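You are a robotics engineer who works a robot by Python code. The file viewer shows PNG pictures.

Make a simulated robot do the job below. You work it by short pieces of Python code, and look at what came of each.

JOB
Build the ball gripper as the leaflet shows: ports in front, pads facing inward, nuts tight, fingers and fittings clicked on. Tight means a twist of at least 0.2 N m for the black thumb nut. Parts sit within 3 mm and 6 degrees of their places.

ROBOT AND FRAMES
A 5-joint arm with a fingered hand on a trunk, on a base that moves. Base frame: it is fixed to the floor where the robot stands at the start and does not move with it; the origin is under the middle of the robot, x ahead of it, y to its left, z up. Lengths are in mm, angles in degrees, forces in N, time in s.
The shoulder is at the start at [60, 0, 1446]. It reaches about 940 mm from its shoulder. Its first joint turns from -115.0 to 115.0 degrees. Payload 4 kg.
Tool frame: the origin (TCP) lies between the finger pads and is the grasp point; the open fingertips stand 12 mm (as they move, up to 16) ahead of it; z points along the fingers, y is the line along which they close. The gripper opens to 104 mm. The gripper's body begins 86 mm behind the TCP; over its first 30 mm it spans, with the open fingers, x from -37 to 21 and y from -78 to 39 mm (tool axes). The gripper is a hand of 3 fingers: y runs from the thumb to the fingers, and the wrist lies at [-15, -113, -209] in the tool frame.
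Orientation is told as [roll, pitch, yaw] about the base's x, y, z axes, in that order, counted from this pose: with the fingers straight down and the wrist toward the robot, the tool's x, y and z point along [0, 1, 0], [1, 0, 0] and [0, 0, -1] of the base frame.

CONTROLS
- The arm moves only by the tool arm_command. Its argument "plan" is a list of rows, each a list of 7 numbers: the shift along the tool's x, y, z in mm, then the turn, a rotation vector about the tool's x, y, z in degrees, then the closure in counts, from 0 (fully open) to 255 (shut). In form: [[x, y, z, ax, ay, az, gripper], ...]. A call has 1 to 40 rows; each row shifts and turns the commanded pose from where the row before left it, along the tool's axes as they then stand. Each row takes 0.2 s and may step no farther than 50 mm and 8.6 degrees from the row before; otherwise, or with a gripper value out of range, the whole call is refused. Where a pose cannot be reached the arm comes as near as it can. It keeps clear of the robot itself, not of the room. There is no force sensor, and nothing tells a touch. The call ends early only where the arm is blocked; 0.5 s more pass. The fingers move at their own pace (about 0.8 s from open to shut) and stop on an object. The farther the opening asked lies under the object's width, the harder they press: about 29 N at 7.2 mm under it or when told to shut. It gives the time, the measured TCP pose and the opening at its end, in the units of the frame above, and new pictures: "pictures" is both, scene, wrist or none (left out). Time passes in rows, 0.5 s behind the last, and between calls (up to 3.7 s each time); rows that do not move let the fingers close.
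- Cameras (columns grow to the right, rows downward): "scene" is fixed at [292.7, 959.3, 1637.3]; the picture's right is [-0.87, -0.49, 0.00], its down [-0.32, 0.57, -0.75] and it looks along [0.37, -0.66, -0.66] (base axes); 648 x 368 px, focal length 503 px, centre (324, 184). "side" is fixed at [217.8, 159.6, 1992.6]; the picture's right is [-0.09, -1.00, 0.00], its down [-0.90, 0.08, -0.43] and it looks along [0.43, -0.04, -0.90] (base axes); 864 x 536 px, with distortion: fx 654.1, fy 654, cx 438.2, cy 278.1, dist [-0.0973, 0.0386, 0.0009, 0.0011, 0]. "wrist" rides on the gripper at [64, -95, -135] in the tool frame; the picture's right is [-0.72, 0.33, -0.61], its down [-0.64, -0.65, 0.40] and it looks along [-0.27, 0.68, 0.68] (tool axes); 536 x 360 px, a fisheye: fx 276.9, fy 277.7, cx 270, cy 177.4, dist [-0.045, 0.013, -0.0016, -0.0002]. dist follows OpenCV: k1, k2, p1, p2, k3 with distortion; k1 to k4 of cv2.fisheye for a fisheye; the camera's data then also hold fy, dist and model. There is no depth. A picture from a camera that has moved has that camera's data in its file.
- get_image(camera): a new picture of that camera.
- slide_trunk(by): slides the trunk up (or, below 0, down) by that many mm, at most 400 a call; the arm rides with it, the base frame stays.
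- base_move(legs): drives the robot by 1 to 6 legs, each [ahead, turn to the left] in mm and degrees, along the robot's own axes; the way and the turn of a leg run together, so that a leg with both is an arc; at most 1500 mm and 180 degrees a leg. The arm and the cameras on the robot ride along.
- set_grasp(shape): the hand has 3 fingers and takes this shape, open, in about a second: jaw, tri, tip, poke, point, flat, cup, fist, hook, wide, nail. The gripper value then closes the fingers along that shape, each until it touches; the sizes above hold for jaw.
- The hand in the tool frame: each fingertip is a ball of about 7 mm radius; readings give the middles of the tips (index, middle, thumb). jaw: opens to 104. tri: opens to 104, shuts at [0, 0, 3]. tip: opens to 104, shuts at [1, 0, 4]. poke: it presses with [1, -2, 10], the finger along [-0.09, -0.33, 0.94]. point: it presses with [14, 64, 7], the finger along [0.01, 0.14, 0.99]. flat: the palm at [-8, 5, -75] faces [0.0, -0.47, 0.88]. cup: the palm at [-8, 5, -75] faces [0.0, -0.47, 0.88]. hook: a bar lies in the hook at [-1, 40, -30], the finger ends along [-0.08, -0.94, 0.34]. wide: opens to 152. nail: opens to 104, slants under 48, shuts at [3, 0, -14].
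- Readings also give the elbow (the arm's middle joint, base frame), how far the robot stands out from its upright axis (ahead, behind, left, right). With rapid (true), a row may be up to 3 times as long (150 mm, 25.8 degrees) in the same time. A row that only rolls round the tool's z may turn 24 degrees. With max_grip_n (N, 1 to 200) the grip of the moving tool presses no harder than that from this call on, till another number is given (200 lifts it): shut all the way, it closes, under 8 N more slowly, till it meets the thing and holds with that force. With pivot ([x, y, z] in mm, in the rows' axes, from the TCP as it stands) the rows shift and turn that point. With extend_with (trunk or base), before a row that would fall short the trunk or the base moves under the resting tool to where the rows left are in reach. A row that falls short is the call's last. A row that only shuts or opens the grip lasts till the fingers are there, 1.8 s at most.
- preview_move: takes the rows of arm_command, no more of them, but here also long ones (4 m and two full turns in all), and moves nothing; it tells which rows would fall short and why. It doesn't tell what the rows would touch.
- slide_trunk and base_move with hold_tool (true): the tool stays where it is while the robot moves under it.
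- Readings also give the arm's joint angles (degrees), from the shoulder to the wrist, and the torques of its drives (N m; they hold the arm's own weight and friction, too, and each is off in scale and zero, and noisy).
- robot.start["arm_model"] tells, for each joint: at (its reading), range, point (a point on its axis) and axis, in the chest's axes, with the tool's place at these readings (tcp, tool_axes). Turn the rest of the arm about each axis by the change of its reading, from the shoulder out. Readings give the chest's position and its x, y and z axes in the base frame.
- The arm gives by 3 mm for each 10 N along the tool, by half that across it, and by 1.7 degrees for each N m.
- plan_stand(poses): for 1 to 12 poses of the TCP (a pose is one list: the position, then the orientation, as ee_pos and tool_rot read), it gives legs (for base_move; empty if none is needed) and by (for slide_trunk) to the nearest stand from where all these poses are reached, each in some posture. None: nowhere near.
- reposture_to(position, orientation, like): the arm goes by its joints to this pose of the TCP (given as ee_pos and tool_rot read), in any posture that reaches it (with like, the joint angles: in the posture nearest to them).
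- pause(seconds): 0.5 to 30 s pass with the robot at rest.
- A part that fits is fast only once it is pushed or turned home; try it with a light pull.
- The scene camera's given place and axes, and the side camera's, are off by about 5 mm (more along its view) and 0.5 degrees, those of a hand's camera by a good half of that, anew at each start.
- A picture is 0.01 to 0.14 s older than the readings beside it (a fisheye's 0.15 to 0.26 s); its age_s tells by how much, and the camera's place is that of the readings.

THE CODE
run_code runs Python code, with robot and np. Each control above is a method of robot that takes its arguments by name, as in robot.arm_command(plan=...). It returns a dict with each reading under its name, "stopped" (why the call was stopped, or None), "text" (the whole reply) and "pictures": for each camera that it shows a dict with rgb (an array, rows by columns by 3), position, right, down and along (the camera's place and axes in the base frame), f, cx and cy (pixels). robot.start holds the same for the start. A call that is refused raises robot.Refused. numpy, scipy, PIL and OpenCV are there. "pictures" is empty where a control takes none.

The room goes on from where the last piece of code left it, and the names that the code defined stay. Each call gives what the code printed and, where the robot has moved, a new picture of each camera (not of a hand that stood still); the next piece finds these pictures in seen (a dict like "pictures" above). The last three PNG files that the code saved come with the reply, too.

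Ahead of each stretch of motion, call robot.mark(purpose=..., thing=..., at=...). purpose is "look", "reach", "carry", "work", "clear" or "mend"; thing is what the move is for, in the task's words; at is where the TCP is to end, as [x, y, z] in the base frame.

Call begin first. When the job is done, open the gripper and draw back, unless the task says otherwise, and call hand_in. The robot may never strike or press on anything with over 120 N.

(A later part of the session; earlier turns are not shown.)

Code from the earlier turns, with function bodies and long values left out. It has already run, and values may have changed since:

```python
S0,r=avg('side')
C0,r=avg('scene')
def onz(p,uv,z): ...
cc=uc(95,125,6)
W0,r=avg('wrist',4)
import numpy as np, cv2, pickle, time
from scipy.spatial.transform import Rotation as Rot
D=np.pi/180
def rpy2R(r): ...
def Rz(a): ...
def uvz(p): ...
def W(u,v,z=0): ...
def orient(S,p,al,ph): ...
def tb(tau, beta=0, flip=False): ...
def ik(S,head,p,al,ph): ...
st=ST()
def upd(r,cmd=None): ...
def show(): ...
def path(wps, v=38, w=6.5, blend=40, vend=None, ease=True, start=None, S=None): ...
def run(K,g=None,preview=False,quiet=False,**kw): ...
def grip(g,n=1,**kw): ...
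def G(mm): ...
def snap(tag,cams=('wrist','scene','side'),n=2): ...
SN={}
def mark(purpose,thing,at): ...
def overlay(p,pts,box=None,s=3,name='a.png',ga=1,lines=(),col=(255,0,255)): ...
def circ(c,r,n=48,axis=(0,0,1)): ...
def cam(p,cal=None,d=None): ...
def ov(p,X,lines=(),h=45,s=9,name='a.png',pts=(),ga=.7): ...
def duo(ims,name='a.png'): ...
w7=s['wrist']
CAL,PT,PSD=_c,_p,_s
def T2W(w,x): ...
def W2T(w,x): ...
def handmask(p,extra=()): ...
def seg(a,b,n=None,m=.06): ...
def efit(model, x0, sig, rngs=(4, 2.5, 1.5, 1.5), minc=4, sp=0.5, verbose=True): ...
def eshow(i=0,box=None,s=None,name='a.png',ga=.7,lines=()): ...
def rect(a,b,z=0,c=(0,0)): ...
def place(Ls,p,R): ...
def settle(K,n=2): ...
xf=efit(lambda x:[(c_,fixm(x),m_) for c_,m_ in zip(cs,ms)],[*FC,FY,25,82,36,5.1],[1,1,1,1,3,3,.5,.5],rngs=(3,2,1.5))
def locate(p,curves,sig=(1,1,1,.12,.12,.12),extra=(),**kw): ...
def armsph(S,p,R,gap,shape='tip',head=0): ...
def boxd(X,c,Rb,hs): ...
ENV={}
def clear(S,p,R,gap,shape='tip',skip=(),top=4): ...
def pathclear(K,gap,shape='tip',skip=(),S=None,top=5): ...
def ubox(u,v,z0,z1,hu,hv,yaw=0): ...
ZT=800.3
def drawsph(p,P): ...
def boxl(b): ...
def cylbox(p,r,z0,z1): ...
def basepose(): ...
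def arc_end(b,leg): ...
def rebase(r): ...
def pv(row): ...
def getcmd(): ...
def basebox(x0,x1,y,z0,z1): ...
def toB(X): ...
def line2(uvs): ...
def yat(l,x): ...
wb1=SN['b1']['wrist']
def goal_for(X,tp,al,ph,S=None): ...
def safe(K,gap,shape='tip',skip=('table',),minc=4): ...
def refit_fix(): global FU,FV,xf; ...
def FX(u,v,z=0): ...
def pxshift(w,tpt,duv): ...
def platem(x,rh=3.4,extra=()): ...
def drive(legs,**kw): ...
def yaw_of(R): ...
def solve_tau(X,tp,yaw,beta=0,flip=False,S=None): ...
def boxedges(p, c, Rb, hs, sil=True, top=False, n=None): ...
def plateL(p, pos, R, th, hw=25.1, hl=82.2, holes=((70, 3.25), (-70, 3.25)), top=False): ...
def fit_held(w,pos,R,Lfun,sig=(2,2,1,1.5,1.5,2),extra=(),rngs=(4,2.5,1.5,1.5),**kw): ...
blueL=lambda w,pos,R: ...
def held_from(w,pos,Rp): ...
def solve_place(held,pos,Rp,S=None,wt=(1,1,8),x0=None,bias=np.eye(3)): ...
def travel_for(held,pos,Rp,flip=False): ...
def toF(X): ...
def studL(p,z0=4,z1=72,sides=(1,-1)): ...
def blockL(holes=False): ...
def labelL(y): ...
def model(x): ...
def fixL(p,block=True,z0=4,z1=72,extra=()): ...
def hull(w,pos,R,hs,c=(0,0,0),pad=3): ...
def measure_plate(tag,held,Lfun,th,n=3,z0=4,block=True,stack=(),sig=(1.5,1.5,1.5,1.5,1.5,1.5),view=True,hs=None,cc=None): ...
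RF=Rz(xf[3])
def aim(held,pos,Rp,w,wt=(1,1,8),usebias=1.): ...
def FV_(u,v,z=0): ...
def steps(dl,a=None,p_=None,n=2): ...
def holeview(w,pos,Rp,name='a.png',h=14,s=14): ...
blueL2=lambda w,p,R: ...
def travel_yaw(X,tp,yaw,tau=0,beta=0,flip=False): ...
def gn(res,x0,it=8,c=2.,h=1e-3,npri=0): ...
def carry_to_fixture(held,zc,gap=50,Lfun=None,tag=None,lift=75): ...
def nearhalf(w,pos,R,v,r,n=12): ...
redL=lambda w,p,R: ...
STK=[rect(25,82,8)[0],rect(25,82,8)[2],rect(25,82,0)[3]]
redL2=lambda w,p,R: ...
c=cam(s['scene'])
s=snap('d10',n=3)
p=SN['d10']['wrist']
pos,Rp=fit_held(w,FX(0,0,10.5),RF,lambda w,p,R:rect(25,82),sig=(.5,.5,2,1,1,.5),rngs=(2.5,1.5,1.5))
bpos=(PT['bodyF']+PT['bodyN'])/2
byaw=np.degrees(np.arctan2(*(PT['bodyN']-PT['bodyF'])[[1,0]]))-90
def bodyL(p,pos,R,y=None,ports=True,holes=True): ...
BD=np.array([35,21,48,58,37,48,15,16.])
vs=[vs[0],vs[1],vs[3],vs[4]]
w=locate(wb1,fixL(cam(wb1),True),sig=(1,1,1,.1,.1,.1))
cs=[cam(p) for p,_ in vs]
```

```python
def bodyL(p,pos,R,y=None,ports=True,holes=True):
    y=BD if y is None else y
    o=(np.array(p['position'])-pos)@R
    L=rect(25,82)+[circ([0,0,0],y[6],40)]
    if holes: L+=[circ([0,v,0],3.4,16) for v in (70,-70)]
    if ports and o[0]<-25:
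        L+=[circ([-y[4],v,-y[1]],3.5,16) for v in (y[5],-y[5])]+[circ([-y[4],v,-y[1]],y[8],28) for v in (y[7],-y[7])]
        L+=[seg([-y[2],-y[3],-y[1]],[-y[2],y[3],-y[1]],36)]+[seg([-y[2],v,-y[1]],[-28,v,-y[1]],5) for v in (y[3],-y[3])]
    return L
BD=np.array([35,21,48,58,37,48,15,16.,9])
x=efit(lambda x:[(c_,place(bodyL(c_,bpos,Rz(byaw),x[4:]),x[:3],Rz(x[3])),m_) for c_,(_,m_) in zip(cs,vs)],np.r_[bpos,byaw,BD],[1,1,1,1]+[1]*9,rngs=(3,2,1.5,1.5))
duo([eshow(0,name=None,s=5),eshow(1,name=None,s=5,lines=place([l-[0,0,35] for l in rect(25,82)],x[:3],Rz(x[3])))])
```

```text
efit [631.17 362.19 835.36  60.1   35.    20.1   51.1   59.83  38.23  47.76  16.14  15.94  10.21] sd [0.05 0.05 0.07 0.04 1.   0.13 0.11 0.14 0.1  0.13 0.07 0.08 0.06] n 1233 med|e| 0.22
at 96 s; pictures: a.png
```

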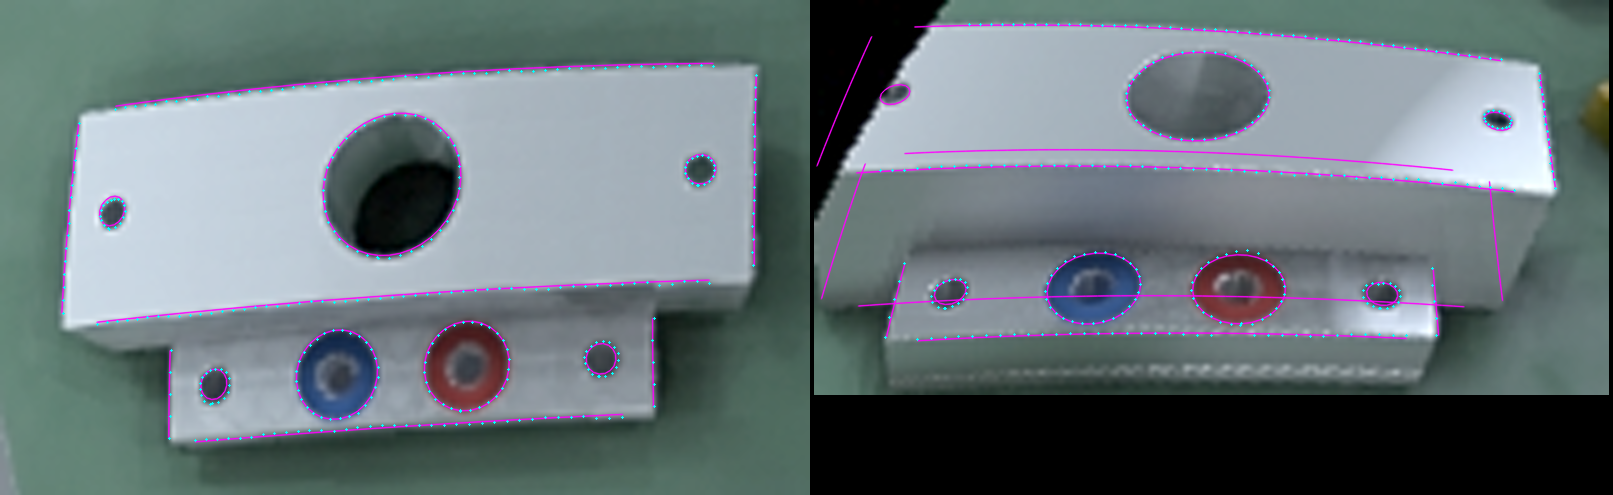

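```python
BP=x[:4].copy(); BD=np.array([36,20,51,60,38,48,16.05,16,10.1])
W0.update(cam='wrist',tp=np.array(robot.start['ee_pos']),tR=rpy2R(robot.start['tool_rot']),tips=np.array(robot.start['fingertips']))
w=cam(W0)
L=[seg(W(u_,300,z_),W(u_,2600,z_),60,0) for u_,z_ in ((1050,0),(1050,100),(1100,0))]
i1=overlay(w,[],(200,170,350,360),5,None,.6,L)
c=cam(C0); L=[seg(W(u_,-500,ZT),W(u_,1000,ZT),60,0) for u_ in (1034,1050)]
i2=overlay(c,[],(130,90,320,230),5,None,.7,L+[circ(W(982,302,814),12),circ(W(990,217,810),14)])
duo([i1,i2])
cS=cam(S0); cC=cam(C0)
N2=onz(cC,cc(966,68),814); print('nut2',uvz(N2))
overlay(cS,[],(445,160,515,190),16,'b.png',.7,[circ(N2,12),circ(W(990,217,810),14)]);
```

```text
nut2 [978.64 303.44 814.  ]
at 96 s; pictures: a.png, b.png
```

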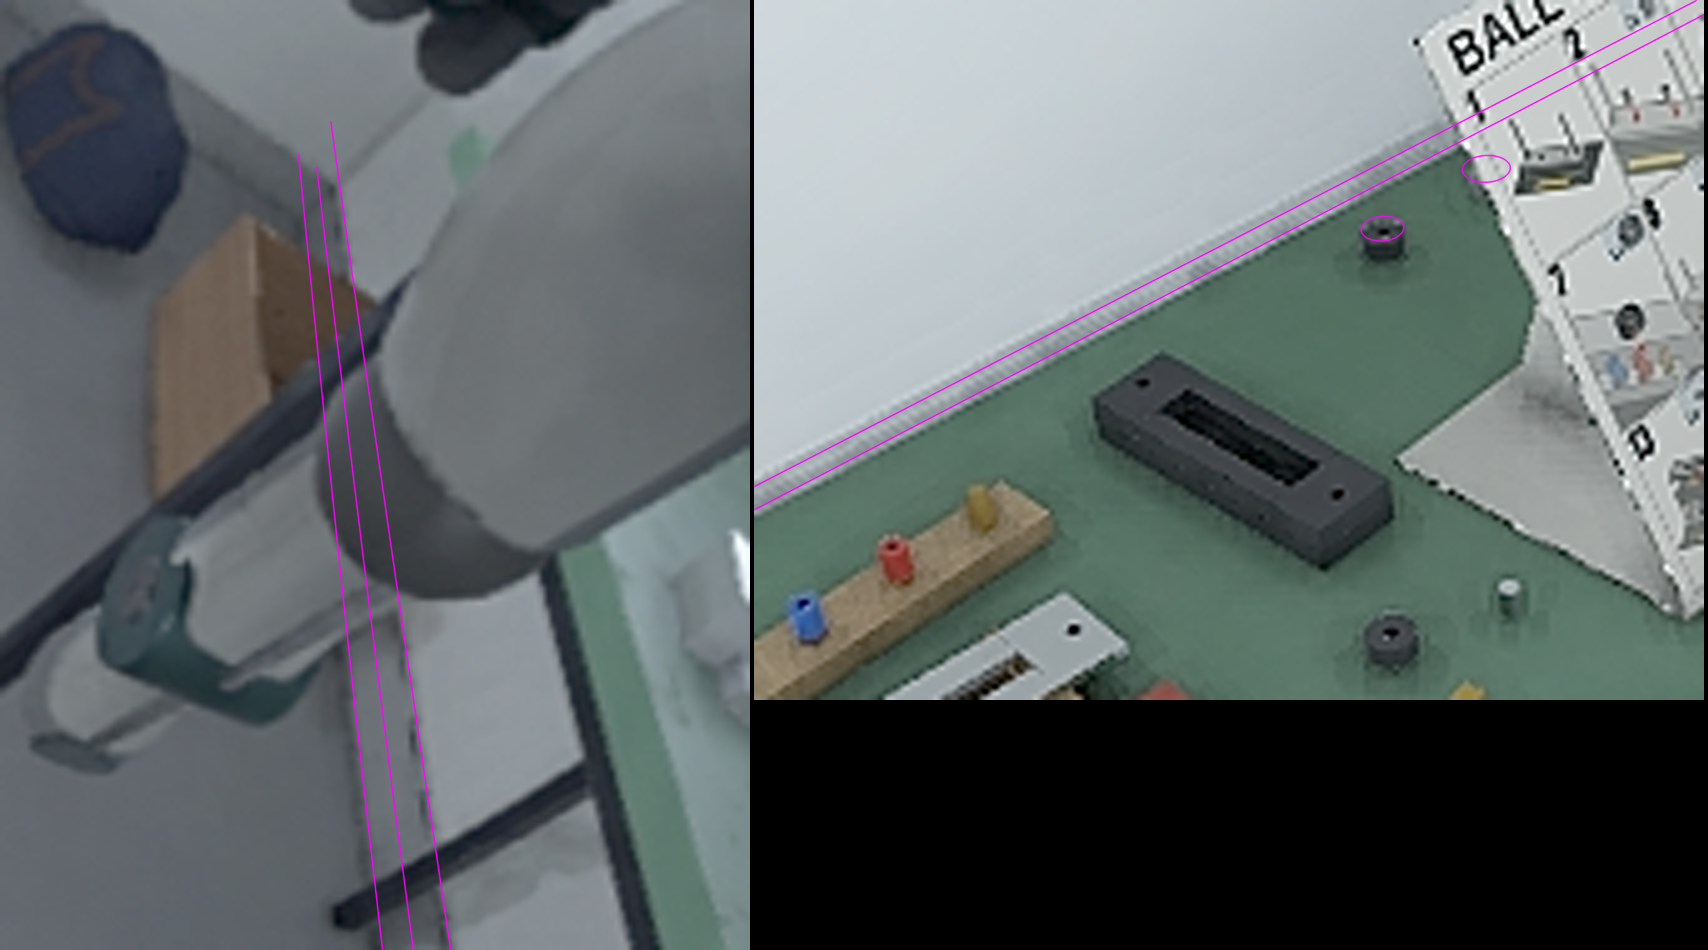

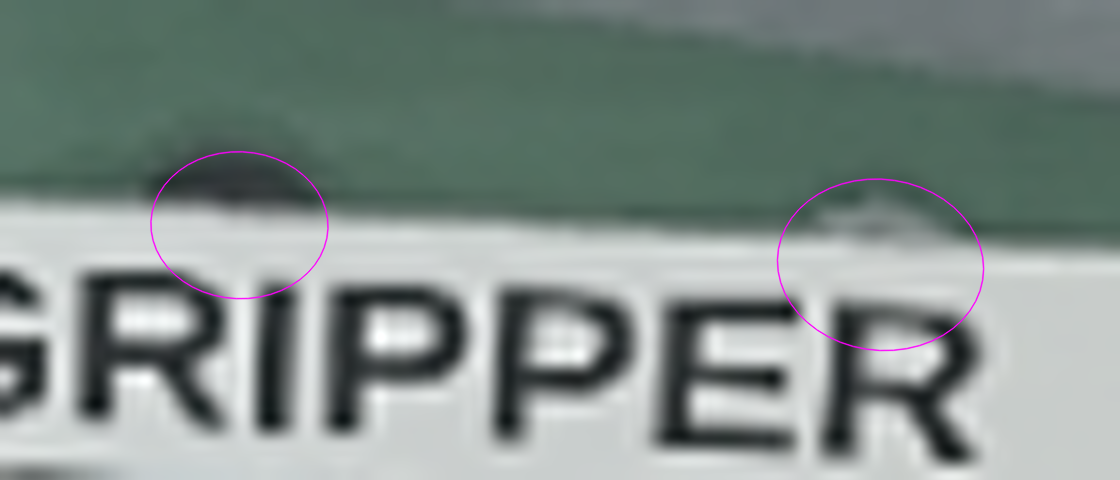

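```python
ENV['wall']=ubox(1045+50,220,0,2500,50,2000)
ENV['table']=ubox(712,220,760,799.7,317,700)
SP=W(987,217,807)
def evalg(X,S,tau,beta,gap=40,shape='tip',skip=('table',)):
    a,p_=tb(tau,beta); gl=goal_for(X,[1,0,5],a,p_,S); R,_=orient(S,gl,a,p_); o,I=clear(S,gl,R,gap,shape,skip,3)
    return o,I
for X in (SP,W(978.6,303.4,808)):
  for su in (380,430,480):
    for beta in (0,5,10):
        best=[]
        for sv in range(0,700,60):
            for sz in (1250,1300,1350,1400,1446):
                for tau in (-20,0,20):
                    o,I=evalg(X,W(su,sv,sz),tau,beta)
                    if I is not None and I['d']<690: best.append((o[0][0],sv,sz,tau,o[:2],round(I['d'])))
        print(su,beta,max(best) if best else None)
```

```text
380 0 (-15.9, 360, 1350, 0, [(-15.9, 'leaflet', 'fore'), (10.0, 'wall', 'index')], 607)
380 5 (-0.2, 300, 1350, 0, [(-0.2, 'leaflet', 'fore'), (5.8, 'wall', 'index')], 609)
380 10 (5.3, 480, 1350, 0, [(5.3, 'wall', 'index'), (7.7, 'leaflet', 'fore')], 665)
430 0 (-5.6, 480, 1350, 0, [(-5.6, 'leaflet', 'fore'), (12.3, 'wall', 'index')], 600)
430 5 (8.4, 480, 1350, 0, [(8.4, 'leaflet', 'fore'), (8.9, 'wall', 'index')], 612)
430 10 (13.0, 300, 1350, -20, [(13.0, 'leaflet', 'fore'), (13.6, 'wall', 'index')], 567)
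480 0 (6.0, 660, 1350, -20, [(6.0, 'wall', 'index'), (6.1, 'leaflet', 'fore')], 641)
480 5 (14.8, 660, 1300, 0, [(14.8, 'wall', 'index'), (15.1, 'leaflet', 'fore')], 638)
480 10 (17.3, 240, 1400, -20, [(17.3, 'wall', 'middle'), (17.8, 'leaflet', 'fore')], 554)
380 0 (-11.7, 480, 1350, 0, [(-11.7, 'leaflet', 'fore'), (18.9, 'wall', 'index')], 607)
380 5 (3.6, 420, 1350, 0, [(3.6, 'leaflet', 'fore'), (14.5, 'wall', 'index')], 606)
380 10 (13.2, 540, 1350, 0, [(13.2, 'wall', 'index'), (14.0, 'leaflet', 'fore')], 649)
430 0 (-2.0, 600, 1350, 0, [(-2.0, 'leaflet', 'fore'), (21.6, 'wall', 'index')], 606)
430 5 (13.1, 540, 1350, 0, [(13.1, 'leaflet', 'fore'), (16.8, 'wall', 'index')], 595)
430 10 (18.0, 420, 1350, -20, [(18.0, 'leaflet', 'fore'), (20.0, 'wall', 'index')], 564)
480 0 (9.4, 660, 1350, -20, [(9.4, 'leaflet', 'fore'), (15.2, 'wall', 'index')], 590)
480 5 (20.9, 660, 1350, 0, [(20.9, 'wall', 'index'), (21.8, 'leaflet', 'fore')], 609)
480 10 (22.8, 360, 1400, -20, [(22.8, 'leaflet', 'fore'), (23.3, 'wall', 'index')], 549)
at 96 s; pictures: none, as the robot has not moved
```

```python
Xb=BP[:3]-[0,0,6.8]; tpb=np.array([-1,-1.5,4.5]); hvec=np.array([np.cos(st.head*D),np.sin(st.head*D),0])
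for tau in (-10,-12,-14,-16):
    tr=travel_yaw(Xb,tpb,BP[3],tau); S1=st.S+tr*hvec; S1[2]=1345
    gl,a,p_,t_=solve_tau(Xb,tpb,BP[3],S=S1); R,_=orient(S1,gl,a,p_); o,I=clear(S1,gl,R,72,'jaw',('table','body'),3)
    tr2=travel_yaw(FX(0,0,40),tpb,xf[3],tau); S2=st.S+tr2*hvec; S2[2]=1345
    gl2,a2,p2,t2=solve_tau(FX(0,0,40),tpb,xf[3],S=S2); R2,_=orient(S2,gl2,a2,p2); o2,I2=clear(S2,gl2,R2,60,'jaw',('table','body'),3)
    print(tau,round(tr),uvz(S1),I and (round(I['d']),ik(S1,st.head,gl,a,p_)['q'].round()),o,'\n    ',round(tr2),uvz(S2),ik(S2,st.head,gl2,a2,p2)['q'].round(),ik(S2,st.head,gl2+[0,0,110],a2,p2)['q'].round(),o2)
```

```text
-10 -365 [ 159.79 -165.33 1345.  ] None [(85.2, 'sl2', 'middle'), (87.1, 'f2', 'thumb'), (88.6, 'f1', 'thumb')] 
     109 [ 159.03  308.78 1345.  ] [103.  67. 125. -50. -16.] [103.  46. 137. -41. -16.] [(42.7, 'studL', 'thumb'), (58.9, 'studR', 'middle'), (87.8, 'leaflet', 'index')]
-12 -296 [ 159.68  -96.44 1345.  ] (664, array([ 31.,  93.,  48.,   0., -19.])) [(85.3, 'sl2', 'middle'), (87.2, 'f2', 'thumb'), (89.1, 'f1', 'thumb')] 
     129 [ 159.    328.98 1345.  ] [105.  67. 124. -50. -19.] [105.  46. 136. -41. -19.] [(40.7, 'studL', 'thumb'), (58.9, 'studR', 'middle'), (87.7, 'leaflet', 'index')]
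-14 -238 [ 159.59  -38.51 1345.  ] (619, array([ 33.,  85.,  67., -12., -23.])) [(85.3, 'sl2', 'middle'), (87.3, 'f2', 'thumb'), (89.6, 'f1', 'thumb')] 
     149 [ 158.97  349.06 1345.  ] [108.  68. 124. -50. -23.] [108.  47. 136. -42. -23.] [(38.7, 'studL', 'thumb'), (59.0, 'studR', 'middle'), (87.6, 'leaflet', 'index')]
-16 -189 [ 159.51   10.81 1345.  ] (583, array([ 35.,  81.,  79., -20., -25.])) [(85.4, 'sl2', 'middle'), (87.4, 'f2', 'thumb'), (90.0, 'f1', 'thumb')] 
     169 [ 158.94  368.98 1345.  ] [110.  68. 123. -51. -25.] [110.  47. 135. -42. -25.] [(36.0, 'studL', 'palm'), (59.0, 'studR', 'middle'), (87.5, 'leaflet', 'index')]
at 96 s; pictures: none, as the robot has not moved
```

```python
def trunk(by,hold=True):
    r=robot.slide_trunk(by=float(by),hold_tool=hold); upd(r)
    if r['stopped'] or 'short' in r['text']: print(r['text'])
    st.cp,st.cR=getcmd(); show(); return r
mark('clear','red plate',st.cp+[0,0,60])
a13,p13=tb(-13)
K=path([(st.cp+[0,0,45],37.5,0),(st.cp+W(-10,10,62),a13,p13*.5)],blend=20)
if safe(K,68,'jaw'):
    run(K,quiet=True,g=G(72))
    mark('reach','valve body',Xb+[0,0,4.5])
    trunk(-102)
    tr=travel_yaw(Xb,tpb,BP[3],-13); drive([[tr*1.012,0]])
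    goal,al,ph,tau=solve_tau(Xb,tpb,BP[3]); print(goal,al,ph,tau)
    K=settle(path([(W(490,250,975),al,ph),(goal+[0,0,110]+W(-5,-20),al,ph),(goal+[0,0,32],al,ph)],blend=[100,60]))
    if safe(K,72,'jaw'):
        run(K)
        s=snap('e1',('wrist',),n=3); p=s['wrist']
        w=locate(p,place(bodyL(cam(p),BP[:3],Rz(BP[3])),BP[:3],Rz(BP[3])),sig=(1.5,1.5,1.5,.1,.1,.1),rngs=(5,3,1.5,1.5)); print('true-cmd',uvz(w['tp']-st.cp)); eshow(0,s=4)
```

```text
clear [(51.8, 'studL', 'index', 4), (63.6, 'studR', 'middle', 0), (107.1, 'leaflet', 'index', 0), (118.1, 'f2', 'thumb', 0)] reach 422 n 5 OK (array([ 86.,  70., 118., -55., -10.]), array([ 89.,  78., 126., -53.,  -0.]))
t 99.6 stop=None p [586.8  87.1 969.6] uvz [544.67 235.06 969.6 ] err(uvz) [-0.81 -0.   -0.2 ] erot [ 0.19 -0.03 -0.27] gap 69.0
   al,ph,psi,off [ 38.94 -10.11 -10.99   0.05] S [ 158.6   199.73 1343.8 ] head 75.2 q [ 86.1  50.1 138.3 -47.4 -10.1] tq [ -0.68 -13.01  -1.25  -0.74   0.07] tips [[5.9, 42.4, 4.3], [-11.3, 41.6, 4.0], [0.4, -44.0, 2.4]]
t 101.6 stop=None p [ 519.3 -174.6  969.2] uvz [546.73 -35.2  969.2 ] err(uvz) [ 0.76  0.39 -0.59] erot [-0.04 -0.1   0.02] gap 69.0
   al,ph,psi,off [ 39.05 -10.28 -10.84   0.07] S [ 160.3   -71.6  1344.34] head 75.4 q [ 86.1  50.2 138.2 -47.4 -10.1] tq [  0.35 -13.28  -1.03  -0.62   0.01] tips [[5.9, 42.4, 4.3], [-11.3, 41.6, 4.0], [0.4, -44.0, 2.4]]
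base [ 160.33 -131.6    90.31] cmd off [ 38.95 -10.31 -10.94   0.17]
[630.21 364.48 832.73] 38.84459720497706 -20.65200623645957 -12.780199937421377
clear [(15.8, 'body', 'thumb', 17), (30.9, 'studR', 'index', 4), (37.3, 'studL', 'middle', 8), (67.8, 'f2', 'thumb', 12)] reach 629 n 20 OK (array([ 32.,  49.,  64., -48., -21.]), array([ 84.,  83., 139.,  -6., -11.]))
t 106.0 stop=None p [631.1 364.1 865.1] uvz [516.26 514.13 865.1 ] err(uvz) [ 0.96 -0.14  0.37] erot [-0.01 -0.02 -0.1 ] gap 69.0
   al,ph,psi,off [ 38.85 -20.73  43.56   0.04] S [ 158.44  -72.31 1344.89] head 75.4 q [ 31.7  83.2  63.   -5.1 -20.7] tq [ -0.84 -20.43  -5.76  -0.68   0.07] tips [[5.9, 42.4, 4.3], [-10.6, 42.6, 3.6], [0.4, -44.0, 2.4]]
efit [-0.32  0.51  1.19  0.    0.11 -0.  ] sd [0.09 0.08 0.13 0.08 0.08 0.06] n 281 med|e| 0.40
true-cmd [0.52 0.27 1.56]
at 106 s; pictures: scene, wrist, side, a.png
```

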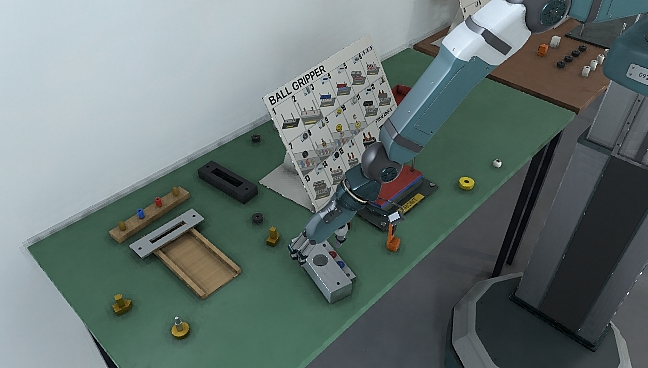

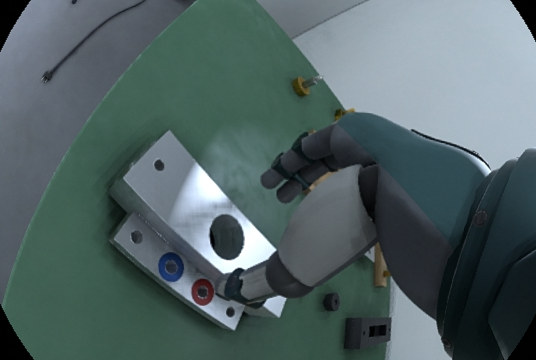

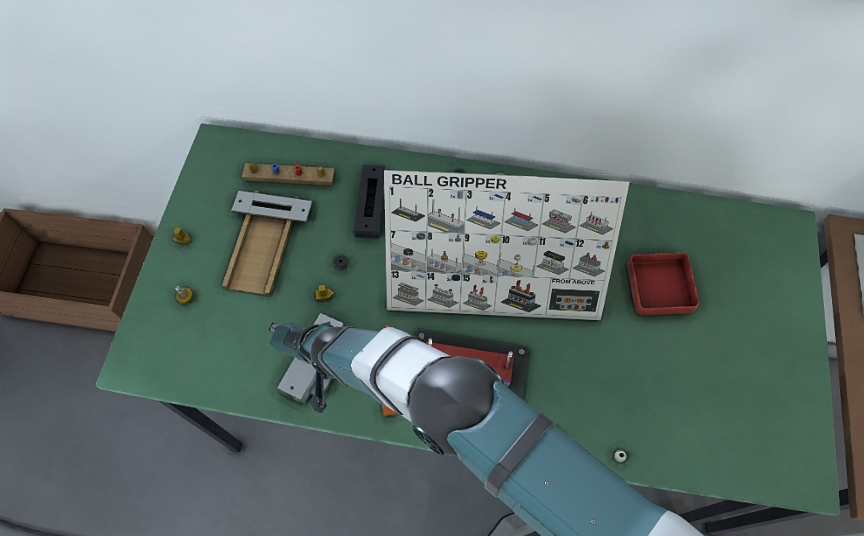

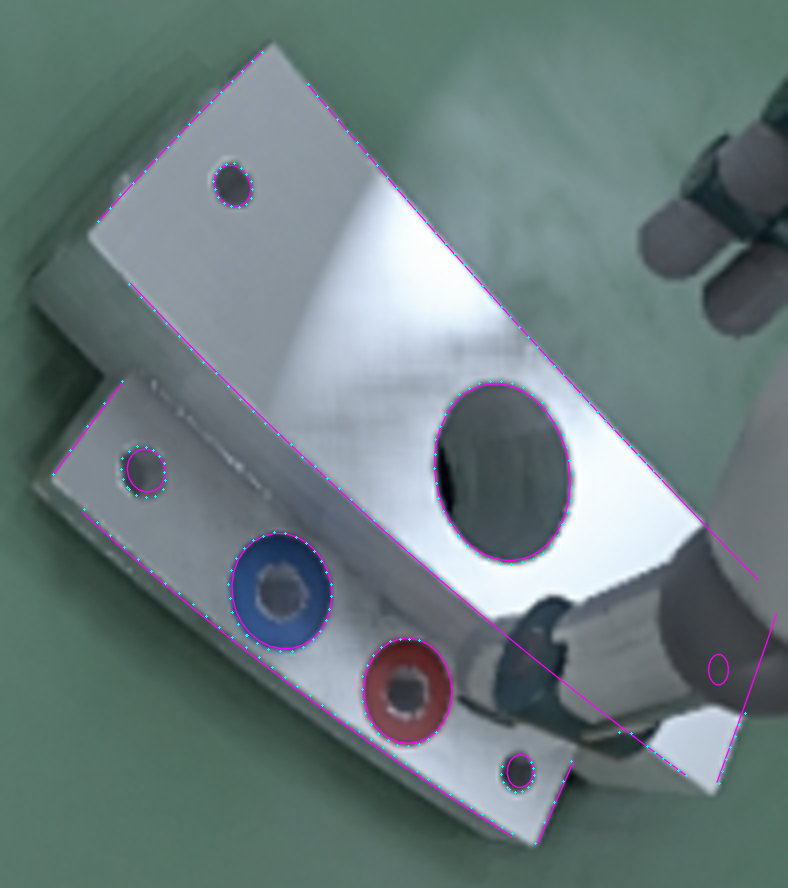

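```python
def bodyL(p,pos,R,y=None,ports=True,holes=True,bore=True):
    y=BD if y is None else y
    o=(np.array(p['position'])-pos)@R
    L=[l*[y[10]/25,y[11]/82,1] for l in rect(25,82)]+([circ([0,0,0],y[6],40)] if bore else [])
    if holes: L+=[circ([0,v,0],y[12],16) for v in (70,-70)]
    if ports and o[0]<-25:
        L+=[circ([-y[4],v,-y[1]],y[9],16) for v in (y[5],-y[5])]+[circ([-y[4],v,-y[1]],y[8],28) for v in (y[7],-y[7])]
        L+=[seg([-y[2],-y[3],-y[1]],[-y[2],y[3],-y[1]],36)]+[seg([-y[2],v,-y[1]],[-28,v,-y[1]],5) for v in (y[3],-y[3])]
    return L
BD=np.r_[BD,4.1,25,82,3.4]; we1=SN['e1']['wrist']
ps=[we1,wb1,w7]; d0=[p['d'].copy() for p in ps]; Ms=[handmask(p) for p in ps]
x=efit(lambda x:[(cam(p,None,d0[i]+x[13+6*i:19+6*i]),place(bodyL(cam(p),BP[:3],Rz(BP[3]),x[:13]),BP[:3],Rz(BP[3])),Ms[i]) for i,p in enumerate(ps)],np.r_[BD,np.zeros(18)],[.5,.5,.5,.5,.5,.1,.3,.1,.5,.5,.15,.15,.3]+[1.5,1.5,1.5,.1,.1,.1]*3,rngs=(2,1.5,1.5),verbose=False)
BD=x[:13].copy(); print(BD,x[13:].reshape(3,6)); we1['d']=d0[0]+x[13:19]; w=cam(we1)
bias=w['tp']-st.cp; print(uvz(bias))
run(settle(path([(goal-bias*.7,al,ph)],v=11),1))
grip(255,max_grip_n=200)
s=snap('e2',('wrist',),n=3); w=cam(s['wrist'])
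pos,Rp=fit_held(w,BP[:3],Rz(BP[3]),bodyL,rngs=(6,3,1.5,1.5))
held=held_from(w,pos,Rp); print('in tool',held[0],'contact pt',W2T(w,pos-[0,0,6.8]),'rot',Rot.from_matrix(Rz(-BP[3])@Rp).as_rotvec()/D)
eshow(0,s=4);
```

```text
[36.   20.72 50.34 60.05 38.08 47.97 16.35 16.01 10.29  4.17 24.94 82.    3.45] [[ 0.07  0.17 -0.33 -0.    0.02 -0.04]
 [ 0.13  0.05  0.74  0.04  0.02 -0.05]
 [-0.1  -0.31  0.24 -0.04  0.05 -0.01]]
[0.54 0.46 1.23]
t 107.4 stop=None p [630.9 364.5 832.1] uvz [515.96 514.47 832.1 ] err(uvz) [1.04 0.52 0.23] erot [-0.01 -0.02 -0.01] gap 69.0
   al,ph,psi,off [ 38.85 -20.7   43.59   0.02] S [ 158.34  -72.33 1344.99] head 75.4 q [ 31.7  89.   57.   -4.8 -20.6] tq [ -0.6  -20.68  -5.71  -0.71   0.06] tips [[5.9, 42.4, 4.3], [-10.6, 42.6, 3.6], [0.4, -44.0, 2.4]]
t 108.9 stop=None p [630.8 364.6 832.1] uvz [515.84 514.54 832.1 ] err(uvz) [0.92 0.59 0.23] erot [-0.08  0.1   0.09] gap 44.0
   al,ph,psi,off [ 38.73 -20.76  43.57   0.15] S [ 158.36  -72.43 1345.  ] head 75.4 q [ 31.7  88.9  57.1  -4.8 -20.7] tq [ -0.3  -21.06  -5.25  -0.59   0.06] tips [[5.8, 26.9, 4.3], [-11.9, 26.9, 4.1], [0.7, -31.9, 3.5]]
efit [-0.14 -0.57 -0.95 -0.21  0.16  0.12] sd [0.08 0.05 0.1  0.12 0.11 0.06] n 248 med|e| 0.19
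in tool [-2.15 -2.46 -1.89] contact pt [-0.65 -2.45  4.75] rot [0.03 0.26 0.12]
at 109 s; pictures: scene, wrist, side, a.png
```

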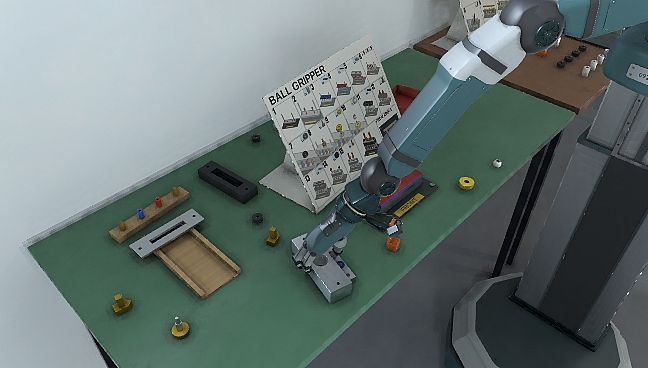

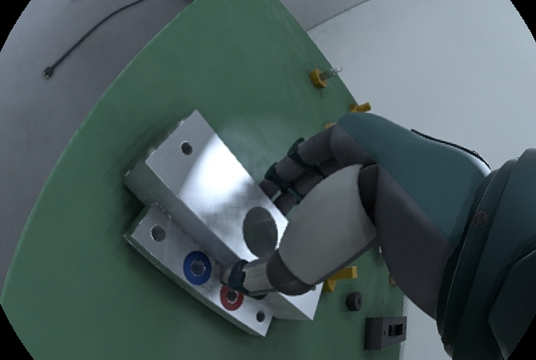

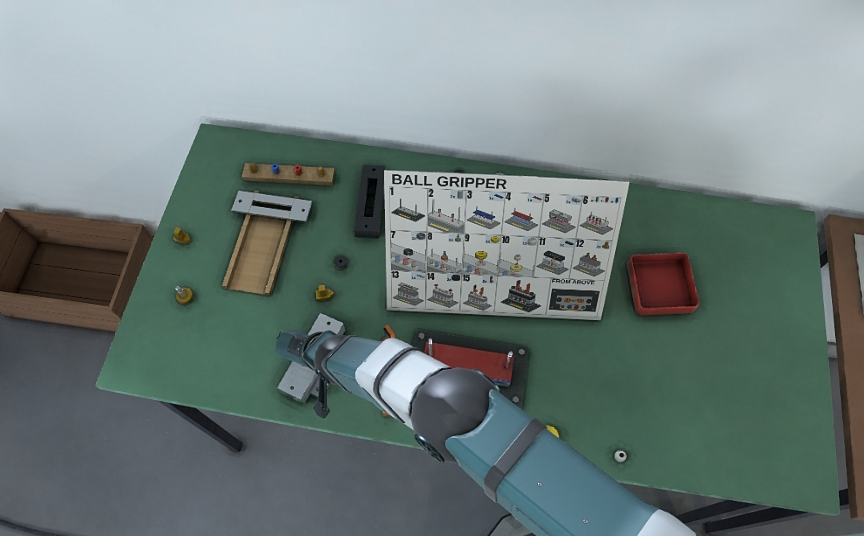

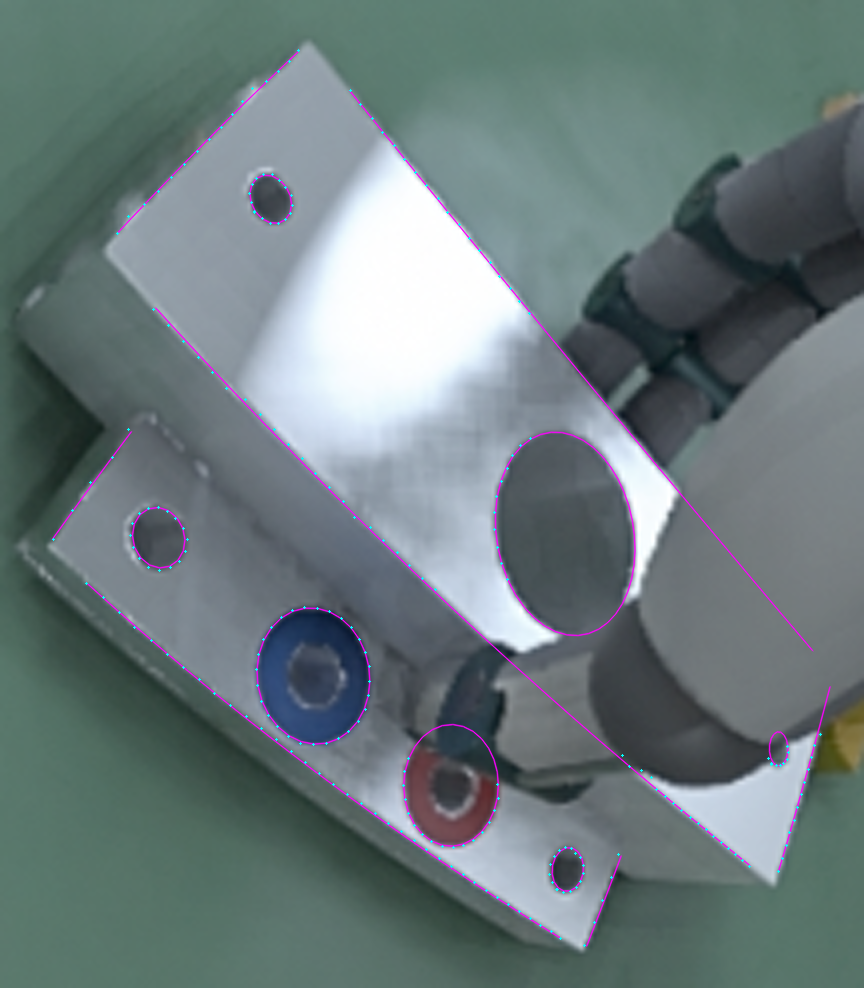

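```python
mark('carry','valve body',FX(0,0,45))
run(settle(path([(st.cp+[0,0,30],al,ph)],v=9)))
s=snap('e3',('wrist',),n=3); w=cam(s['wrist'])
pos,Rp=fit_held(w,T2W(w,held[0]),w['tR']@held[1],bodyL,rngs=(7,4,2,1.5,1.5),sig=(2,2,2,3,3,2))
h2=held_from(w,pos,Rp); print('shift',h2[0]-held[0],'rot',Rot.from_matrix(Rz(-BP[3])@Rp).as_rotvec()/D,'z',pos[2]-BP[2])
eshow(0,s=3);
```

```text
t 111.3 stop=None p [630.3 364.  861.3] uvz [515.51 513.83 861.3 ] err(uvz) [ 0.59 -0.12 -0.57] erot [-0.01 -0.02 -0.01] gap 36.9
   al,ph,psi,off [ 38.85 -20.57  43.76  -0.09] S [ 160.07  -72.6  1344.96] head 75.4 q [ 31.7  83.5  63.2  -5.7 -20.6] tq [ -0.29 -26.32  -7.97  -1.53   0.02] tips [[5.5, 26.2, 4.1], [-11.4, 26.0, 3.8], [0.7, -31.9, 3.5]]
efit [ 0.61  0.1  -0.67  0.83 -0.16 -1.  ] sd [0.08 0.05 0.1  0.12 0.11 0.07] n 248 med|e| 0.18
shift [-0.32  0.39  0.76] rot [ 0.21 -0.64 -0.98] z 27.58418253111904
at 111 s; pictures: scene, wrist, side, a.png
```

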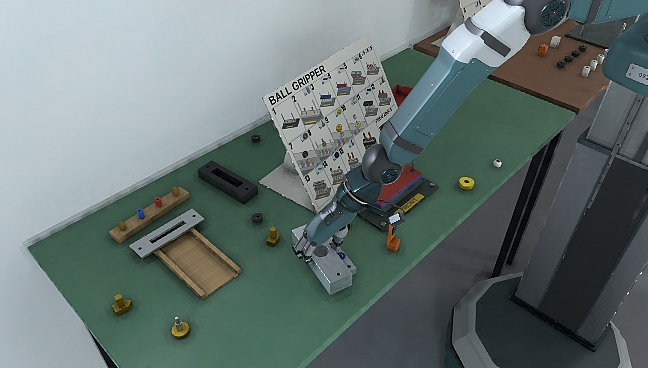

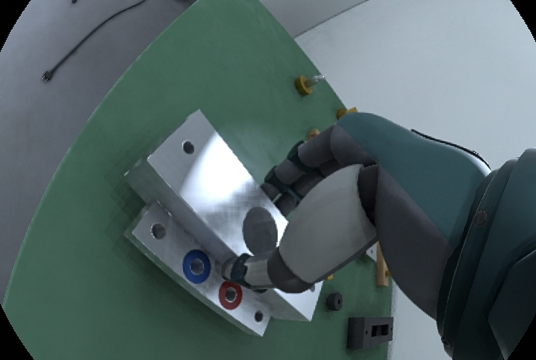

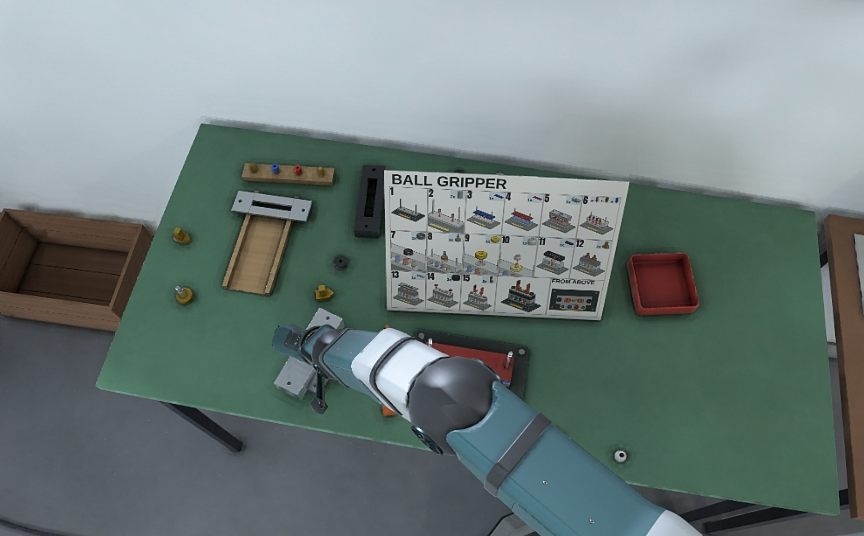

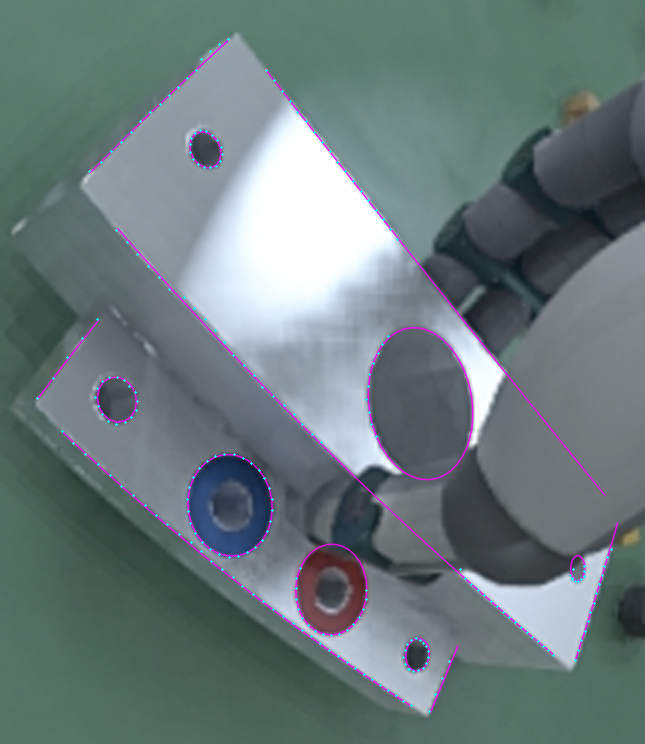

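```python
held=h2; zc=95+36+27
tr=travel_for(held,FX(0,0,zc),RF); hvec=np.array([np.cos(st.head*D),np.sin(st.head*D),0]); S2=st.S+tr*hvec
gl,al2,ph2,e=solve_place(held,FX(0,0,zc),RF,S2); pre=gl-(S2-st.S); print(tr,uvz(pre),al2,ph2,e)
zt=pre[2]
K=settle(path([(st.cp*[1,1,0]+W(0,-25,zt),al,ph),(W(560,200,zt),al2,ph2),(pre,al2,ph2)],blend=[60,150],v=30,w=5),1)
print([round(k[2]) for k in K],[uvz(k[:3])[:2].round() for k in K[:9]])
if safe(K,50,'jaw',skip=('table','body')):
    run(K)
    s=snap('e4',('wrist',),n=2); w=cam(s['wrist'])
    pos,Rp=fit_held(w,T2W(w,held[0]),w['tR']@held[1],bodyL,rngs=(5,3,1.5,1.5)); h2=held_from(w,pos,Rp)
    print('shift',h2[0]-held[0],Rot.from_matrix(h2[1]@held[1].T).as_rotvec()/D)
    if np.linalg.norm(h2[0]-held[0])<3:
        held=h2; tr=travel_for(held,FX(0,0,zc),RF); print(tr); drive([[tr*1.012,0]]); print(solve_place(held,FX(0,0,zc),RF))
        STK=[rect(25,82,10.5)[0],rect(25,82,10.5)[2]]
        w,held,pos,Rp=measure_plate('e5',held,bodyL,36,block=False,z0=14,stack=STK,hs=[38,82,18],cc=(-13,0,-18))
```

```text
407.7118922056297 [ 556.36 -184.43  990.21] 38.29589181512575 -21.292737232240388 [ 0.  0. -0.]
[875, 901, 929, 957, 978, 989, 990, 990, 990, 990, 990, 990, 990, 990, 990, 990, 990, 990, 990, 990, 990, 990, 990, 990, 990, 990, 990, 990, 990, 990] [array([515., 511.]), array([515., 506.]), array([515., 501.]), array([515., 492.]), array([518., 473.]), array([522., 447.]), array([526., 418.]), array([530., 390.]), array([535., 361.])]
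clear [(48.4, 'studL', 'index', 11), (51.2, 'studR', 'index', 16), (92.6, 'sl2', 'middle', 0), (93.7, 'f1', 'thumb', 1)] reach 624 n 30 OK (array([ 32.,  46.,  66., -42., -21.]), array([106.,  81., 138.,  -6., -21.]))
t 117.7 stop=None p [ 489.8 -321.1  987.5] uvz [ 555.9  -184.36  987.5 ] err(uvz) [-0.46  0.07 -2.71] erot [ 0.01  0.06 -0.02] gap 36.4
   al,ph,psi,off [ 38.24 -21.2  -30.73  -0.09] S [ 159.78  -73.09 1344.4 ] head 75.4 q [106.2  46.1 135.8 -40.2 -21.3] tq [ -0.08 -16.98  -2.4   -1.51  -0.04] tips [[5.5, 26.2, 4.1], [-10.6, 27.2, 3.8], [0.7, -31.9, 3.5]]
efit [-0.19 -0.35 -0.43  0.31 -0.2   0.43] sd [0.06 0.08 0.11 0.09 0.13 0.07] n 248 med|e| 0.21
shift [-0.28 -0.09  0.5 ] [-0.22  0.34 -0.4 ]
415.8201619285911
t 120.4 stop=None p [597.3  91.8 988. ] uvz [553.61 242.3  988.  ] err(uvz) [ 2.39 -1.   -0.16] erot [0.02 0.1  0.04] gap 36.8
   al,ph,psi,off [ 38.24 -21.36 -30.33   0.04] S [ 154.38  351.03 1345.25] head 76.0 q [106.3  46.1 135.8 -40.2 -21.3] tq [ -1.07 -16.46  -3.09  -1.37   0.09] tips [[5.5, 26.2, 4.1], [-10.6, 27.2, 3.8], [-0.5, -32.0, 2.2]]
base [154.98 291.04  90.86] cmd off [ 38.34 -21.26 -30.26  -0.03]
(array([593.2 ,  73.57, 990.58]), np.float64(38.27412635128331), np.float64(-22.968066453484905), array([-0.64,  0.21, -0.01]))
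efit [ 0.05 -0.32  0.04  0.53  0.16  0.62] sd [0.06 0.08 0.12 0.09 0.14 0.07] n 239 med|e| 0.23
efit [-1.1   2.71  0.64  0.02  0.02  0.  ] sd [0.32 0.44 0.84 0.1  0.1  0.09] n 78 med|e| 0.04
held [-3.05 -2.05 -0.6 ] d [-0.3   0.12  0.03] [ 0.13  0.47 -0.67]
plate in fixture [ -2.31  20.64 156.04] rot [0.84 0.26 1.64] holes(bottom) L [-4.47 21.13 26.08] R [-0.48 21.21 24.02] true-cmd [0.63 1.33 0.48]
at 120 s; pictures: scene, wrist, side, a.png
```

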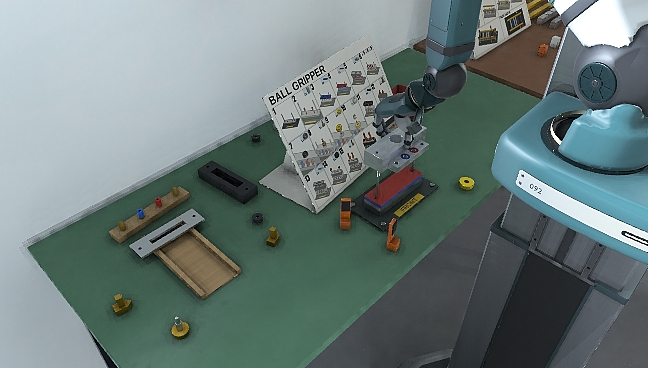

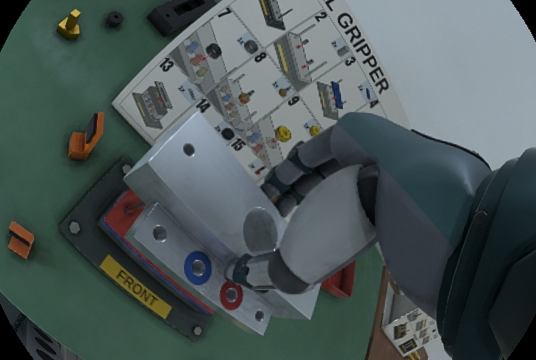

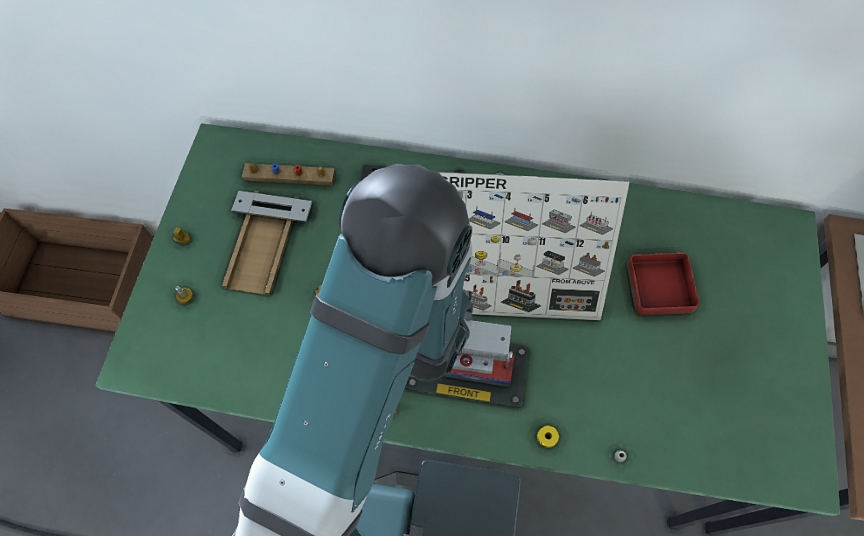

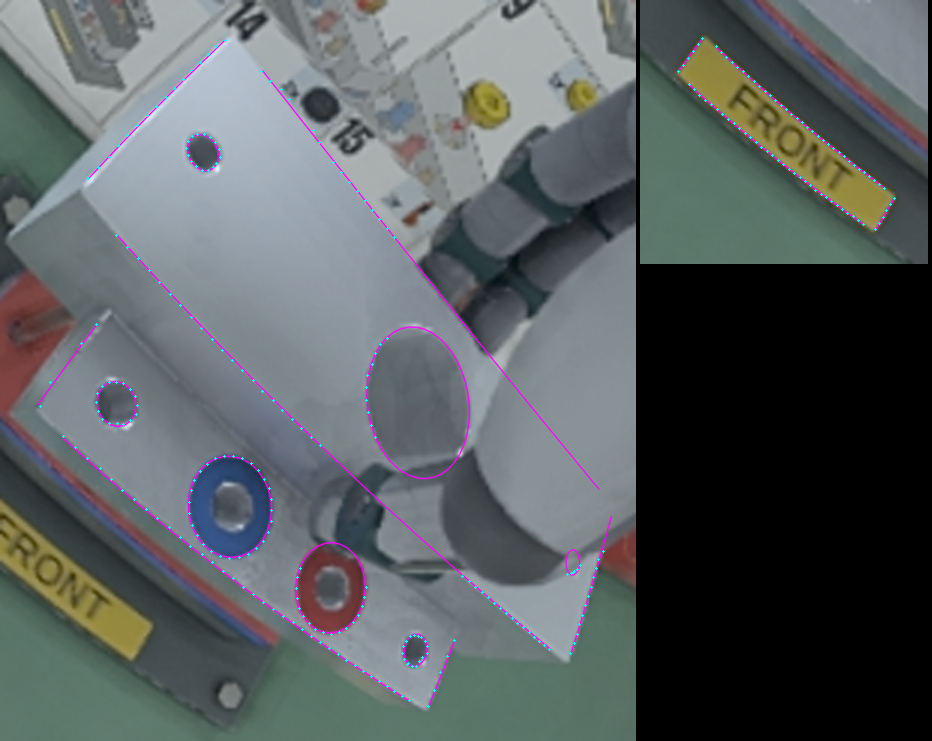

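```python
tags=('a7','a8','a11','b3','b5','b1','c4','c5','c9','d4','d10','d5')
VW=[SN[t]['wrist'] for t in tags]
occ={}
for t,p in zip(tags,VW):
    ex=[]
    if t[0] in 'cd' and t!='d10': ex=[np.array([(125,180),(180,118),(350,250),(335,328),(230,268)])]
    occ[t]=ex
def baseL(p,y):
    # y: half depth, half length, top z, thickness, bolt u, bolt v, bolt z, bolt r
    o=toF(p['position']); L=[]
    L.append(seg([-y[0],-100,y[2]-(y[3] if o[0]<-62 else 0)],[-y[0],100,y[2]-(y[3] if o[0]<-62 else 0)],60,0))
    for sg in (1,-1):
        z=y[2]-(y[3] if sg*o[1]>112 else 0); L.append(seg([-52,sg*y[1],z],[52,sg*y[1],z],32,0))
    for a in (-1,1):
        for b_ in (-1,1):
            if a<0 or b_>0: L.append(circ([a*y[4],b_*y[5],y[6]],y[7],18))
    return L
BS=np.array([60,110,-25.7,8,47,97,-21.7,6.3])
def stackocc(p,ztop): return hull(p,FX(0,0,0),RF,[25,82,(ztop+26)/2],(0,0,(ztop-26)/2),pad=2)
cs0=[cam(p) for p in VW]
Ms=[handmask(p,occ[t]) for t,p in zip(tags,VW)]; Ms2=[handmask(p,occ[t]+[stackocc(c_,10)]) for t,p,c_ in zip(tags,VW,cs0)]
FL0=[fixL(c_,t[0]!='d',14,72,extra=STK if t[0]=='d' and t!='d10' and False else ()) for t,c_ in zip(tags,cs0)]
d0=[p['d'].copy() for p in VW]
def model(x):
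    out=[]
    for i,p in enumerate(VW):
        q=cam(p,None,d0[i]+x[8+6*i:14+6*i]); out+=[(q,place(baseL(cs0[i],x[:8]),xf[:3],RF),Ms2[i]),(q,FL0[i],Ms[i])]
    return out
t0=time.time()
x=efit(model,np.r_[BS,np.zeros(6*len(VW))],[2,2,.5,2,1,1,1,1]+[1,1,1,.1,.1,.1]*len(VW),rngs=(3,1.5),verbose=False); print(time.time()-t0)
print(x[:8],efit.sd[:8]); print(x[8:].reshape(-1,6))
duo([eshow(6,name=None,s=3),eshow(14,name=None,s=3)])
```

```text
8.001476049423218
[ 59.94 110.14 -27.57   4.93  47.05  97.06 -21.94   5.6 ] [0.08 0.08 0.2  0.41 0.04 0.05 0.09 0.02]
[[-0.06 -0.01  0.02  0.   -0.04  0.  ]
 [-0.   -0.01  0.02 -0.01 -0.02 -0.01]
 [ 0.    0.01  0.05  0.01 -0.   -0.03]
 [-0.    0.04 -0.03 -0.03 -0.01 -0.03]
 [ 0.01  0.01 -0.06 -0.01 -0.05 -0.01]
 [ 0.19  0.42  0.75 -0.    0.01 -0.03]
 [-0.06  0.13 -0.1  -0.05 -0.03 -0.04]
 [ 0.02  0.05 -0.03 -0.02 -0.01 -0.03]
 [-0.05  0.   -0.07  0.03 -0.06 -0.05]
 [-0.23  0.42  0.08 -0.12 -0.01 -0.02]
 [-0.01  0.01  0.02 -0.01 -0.04 -0.04]
 [-0.24  0.17 -0.24 -0.01 -0.05  0.02]]
at 120 s; pictures: a.png
```

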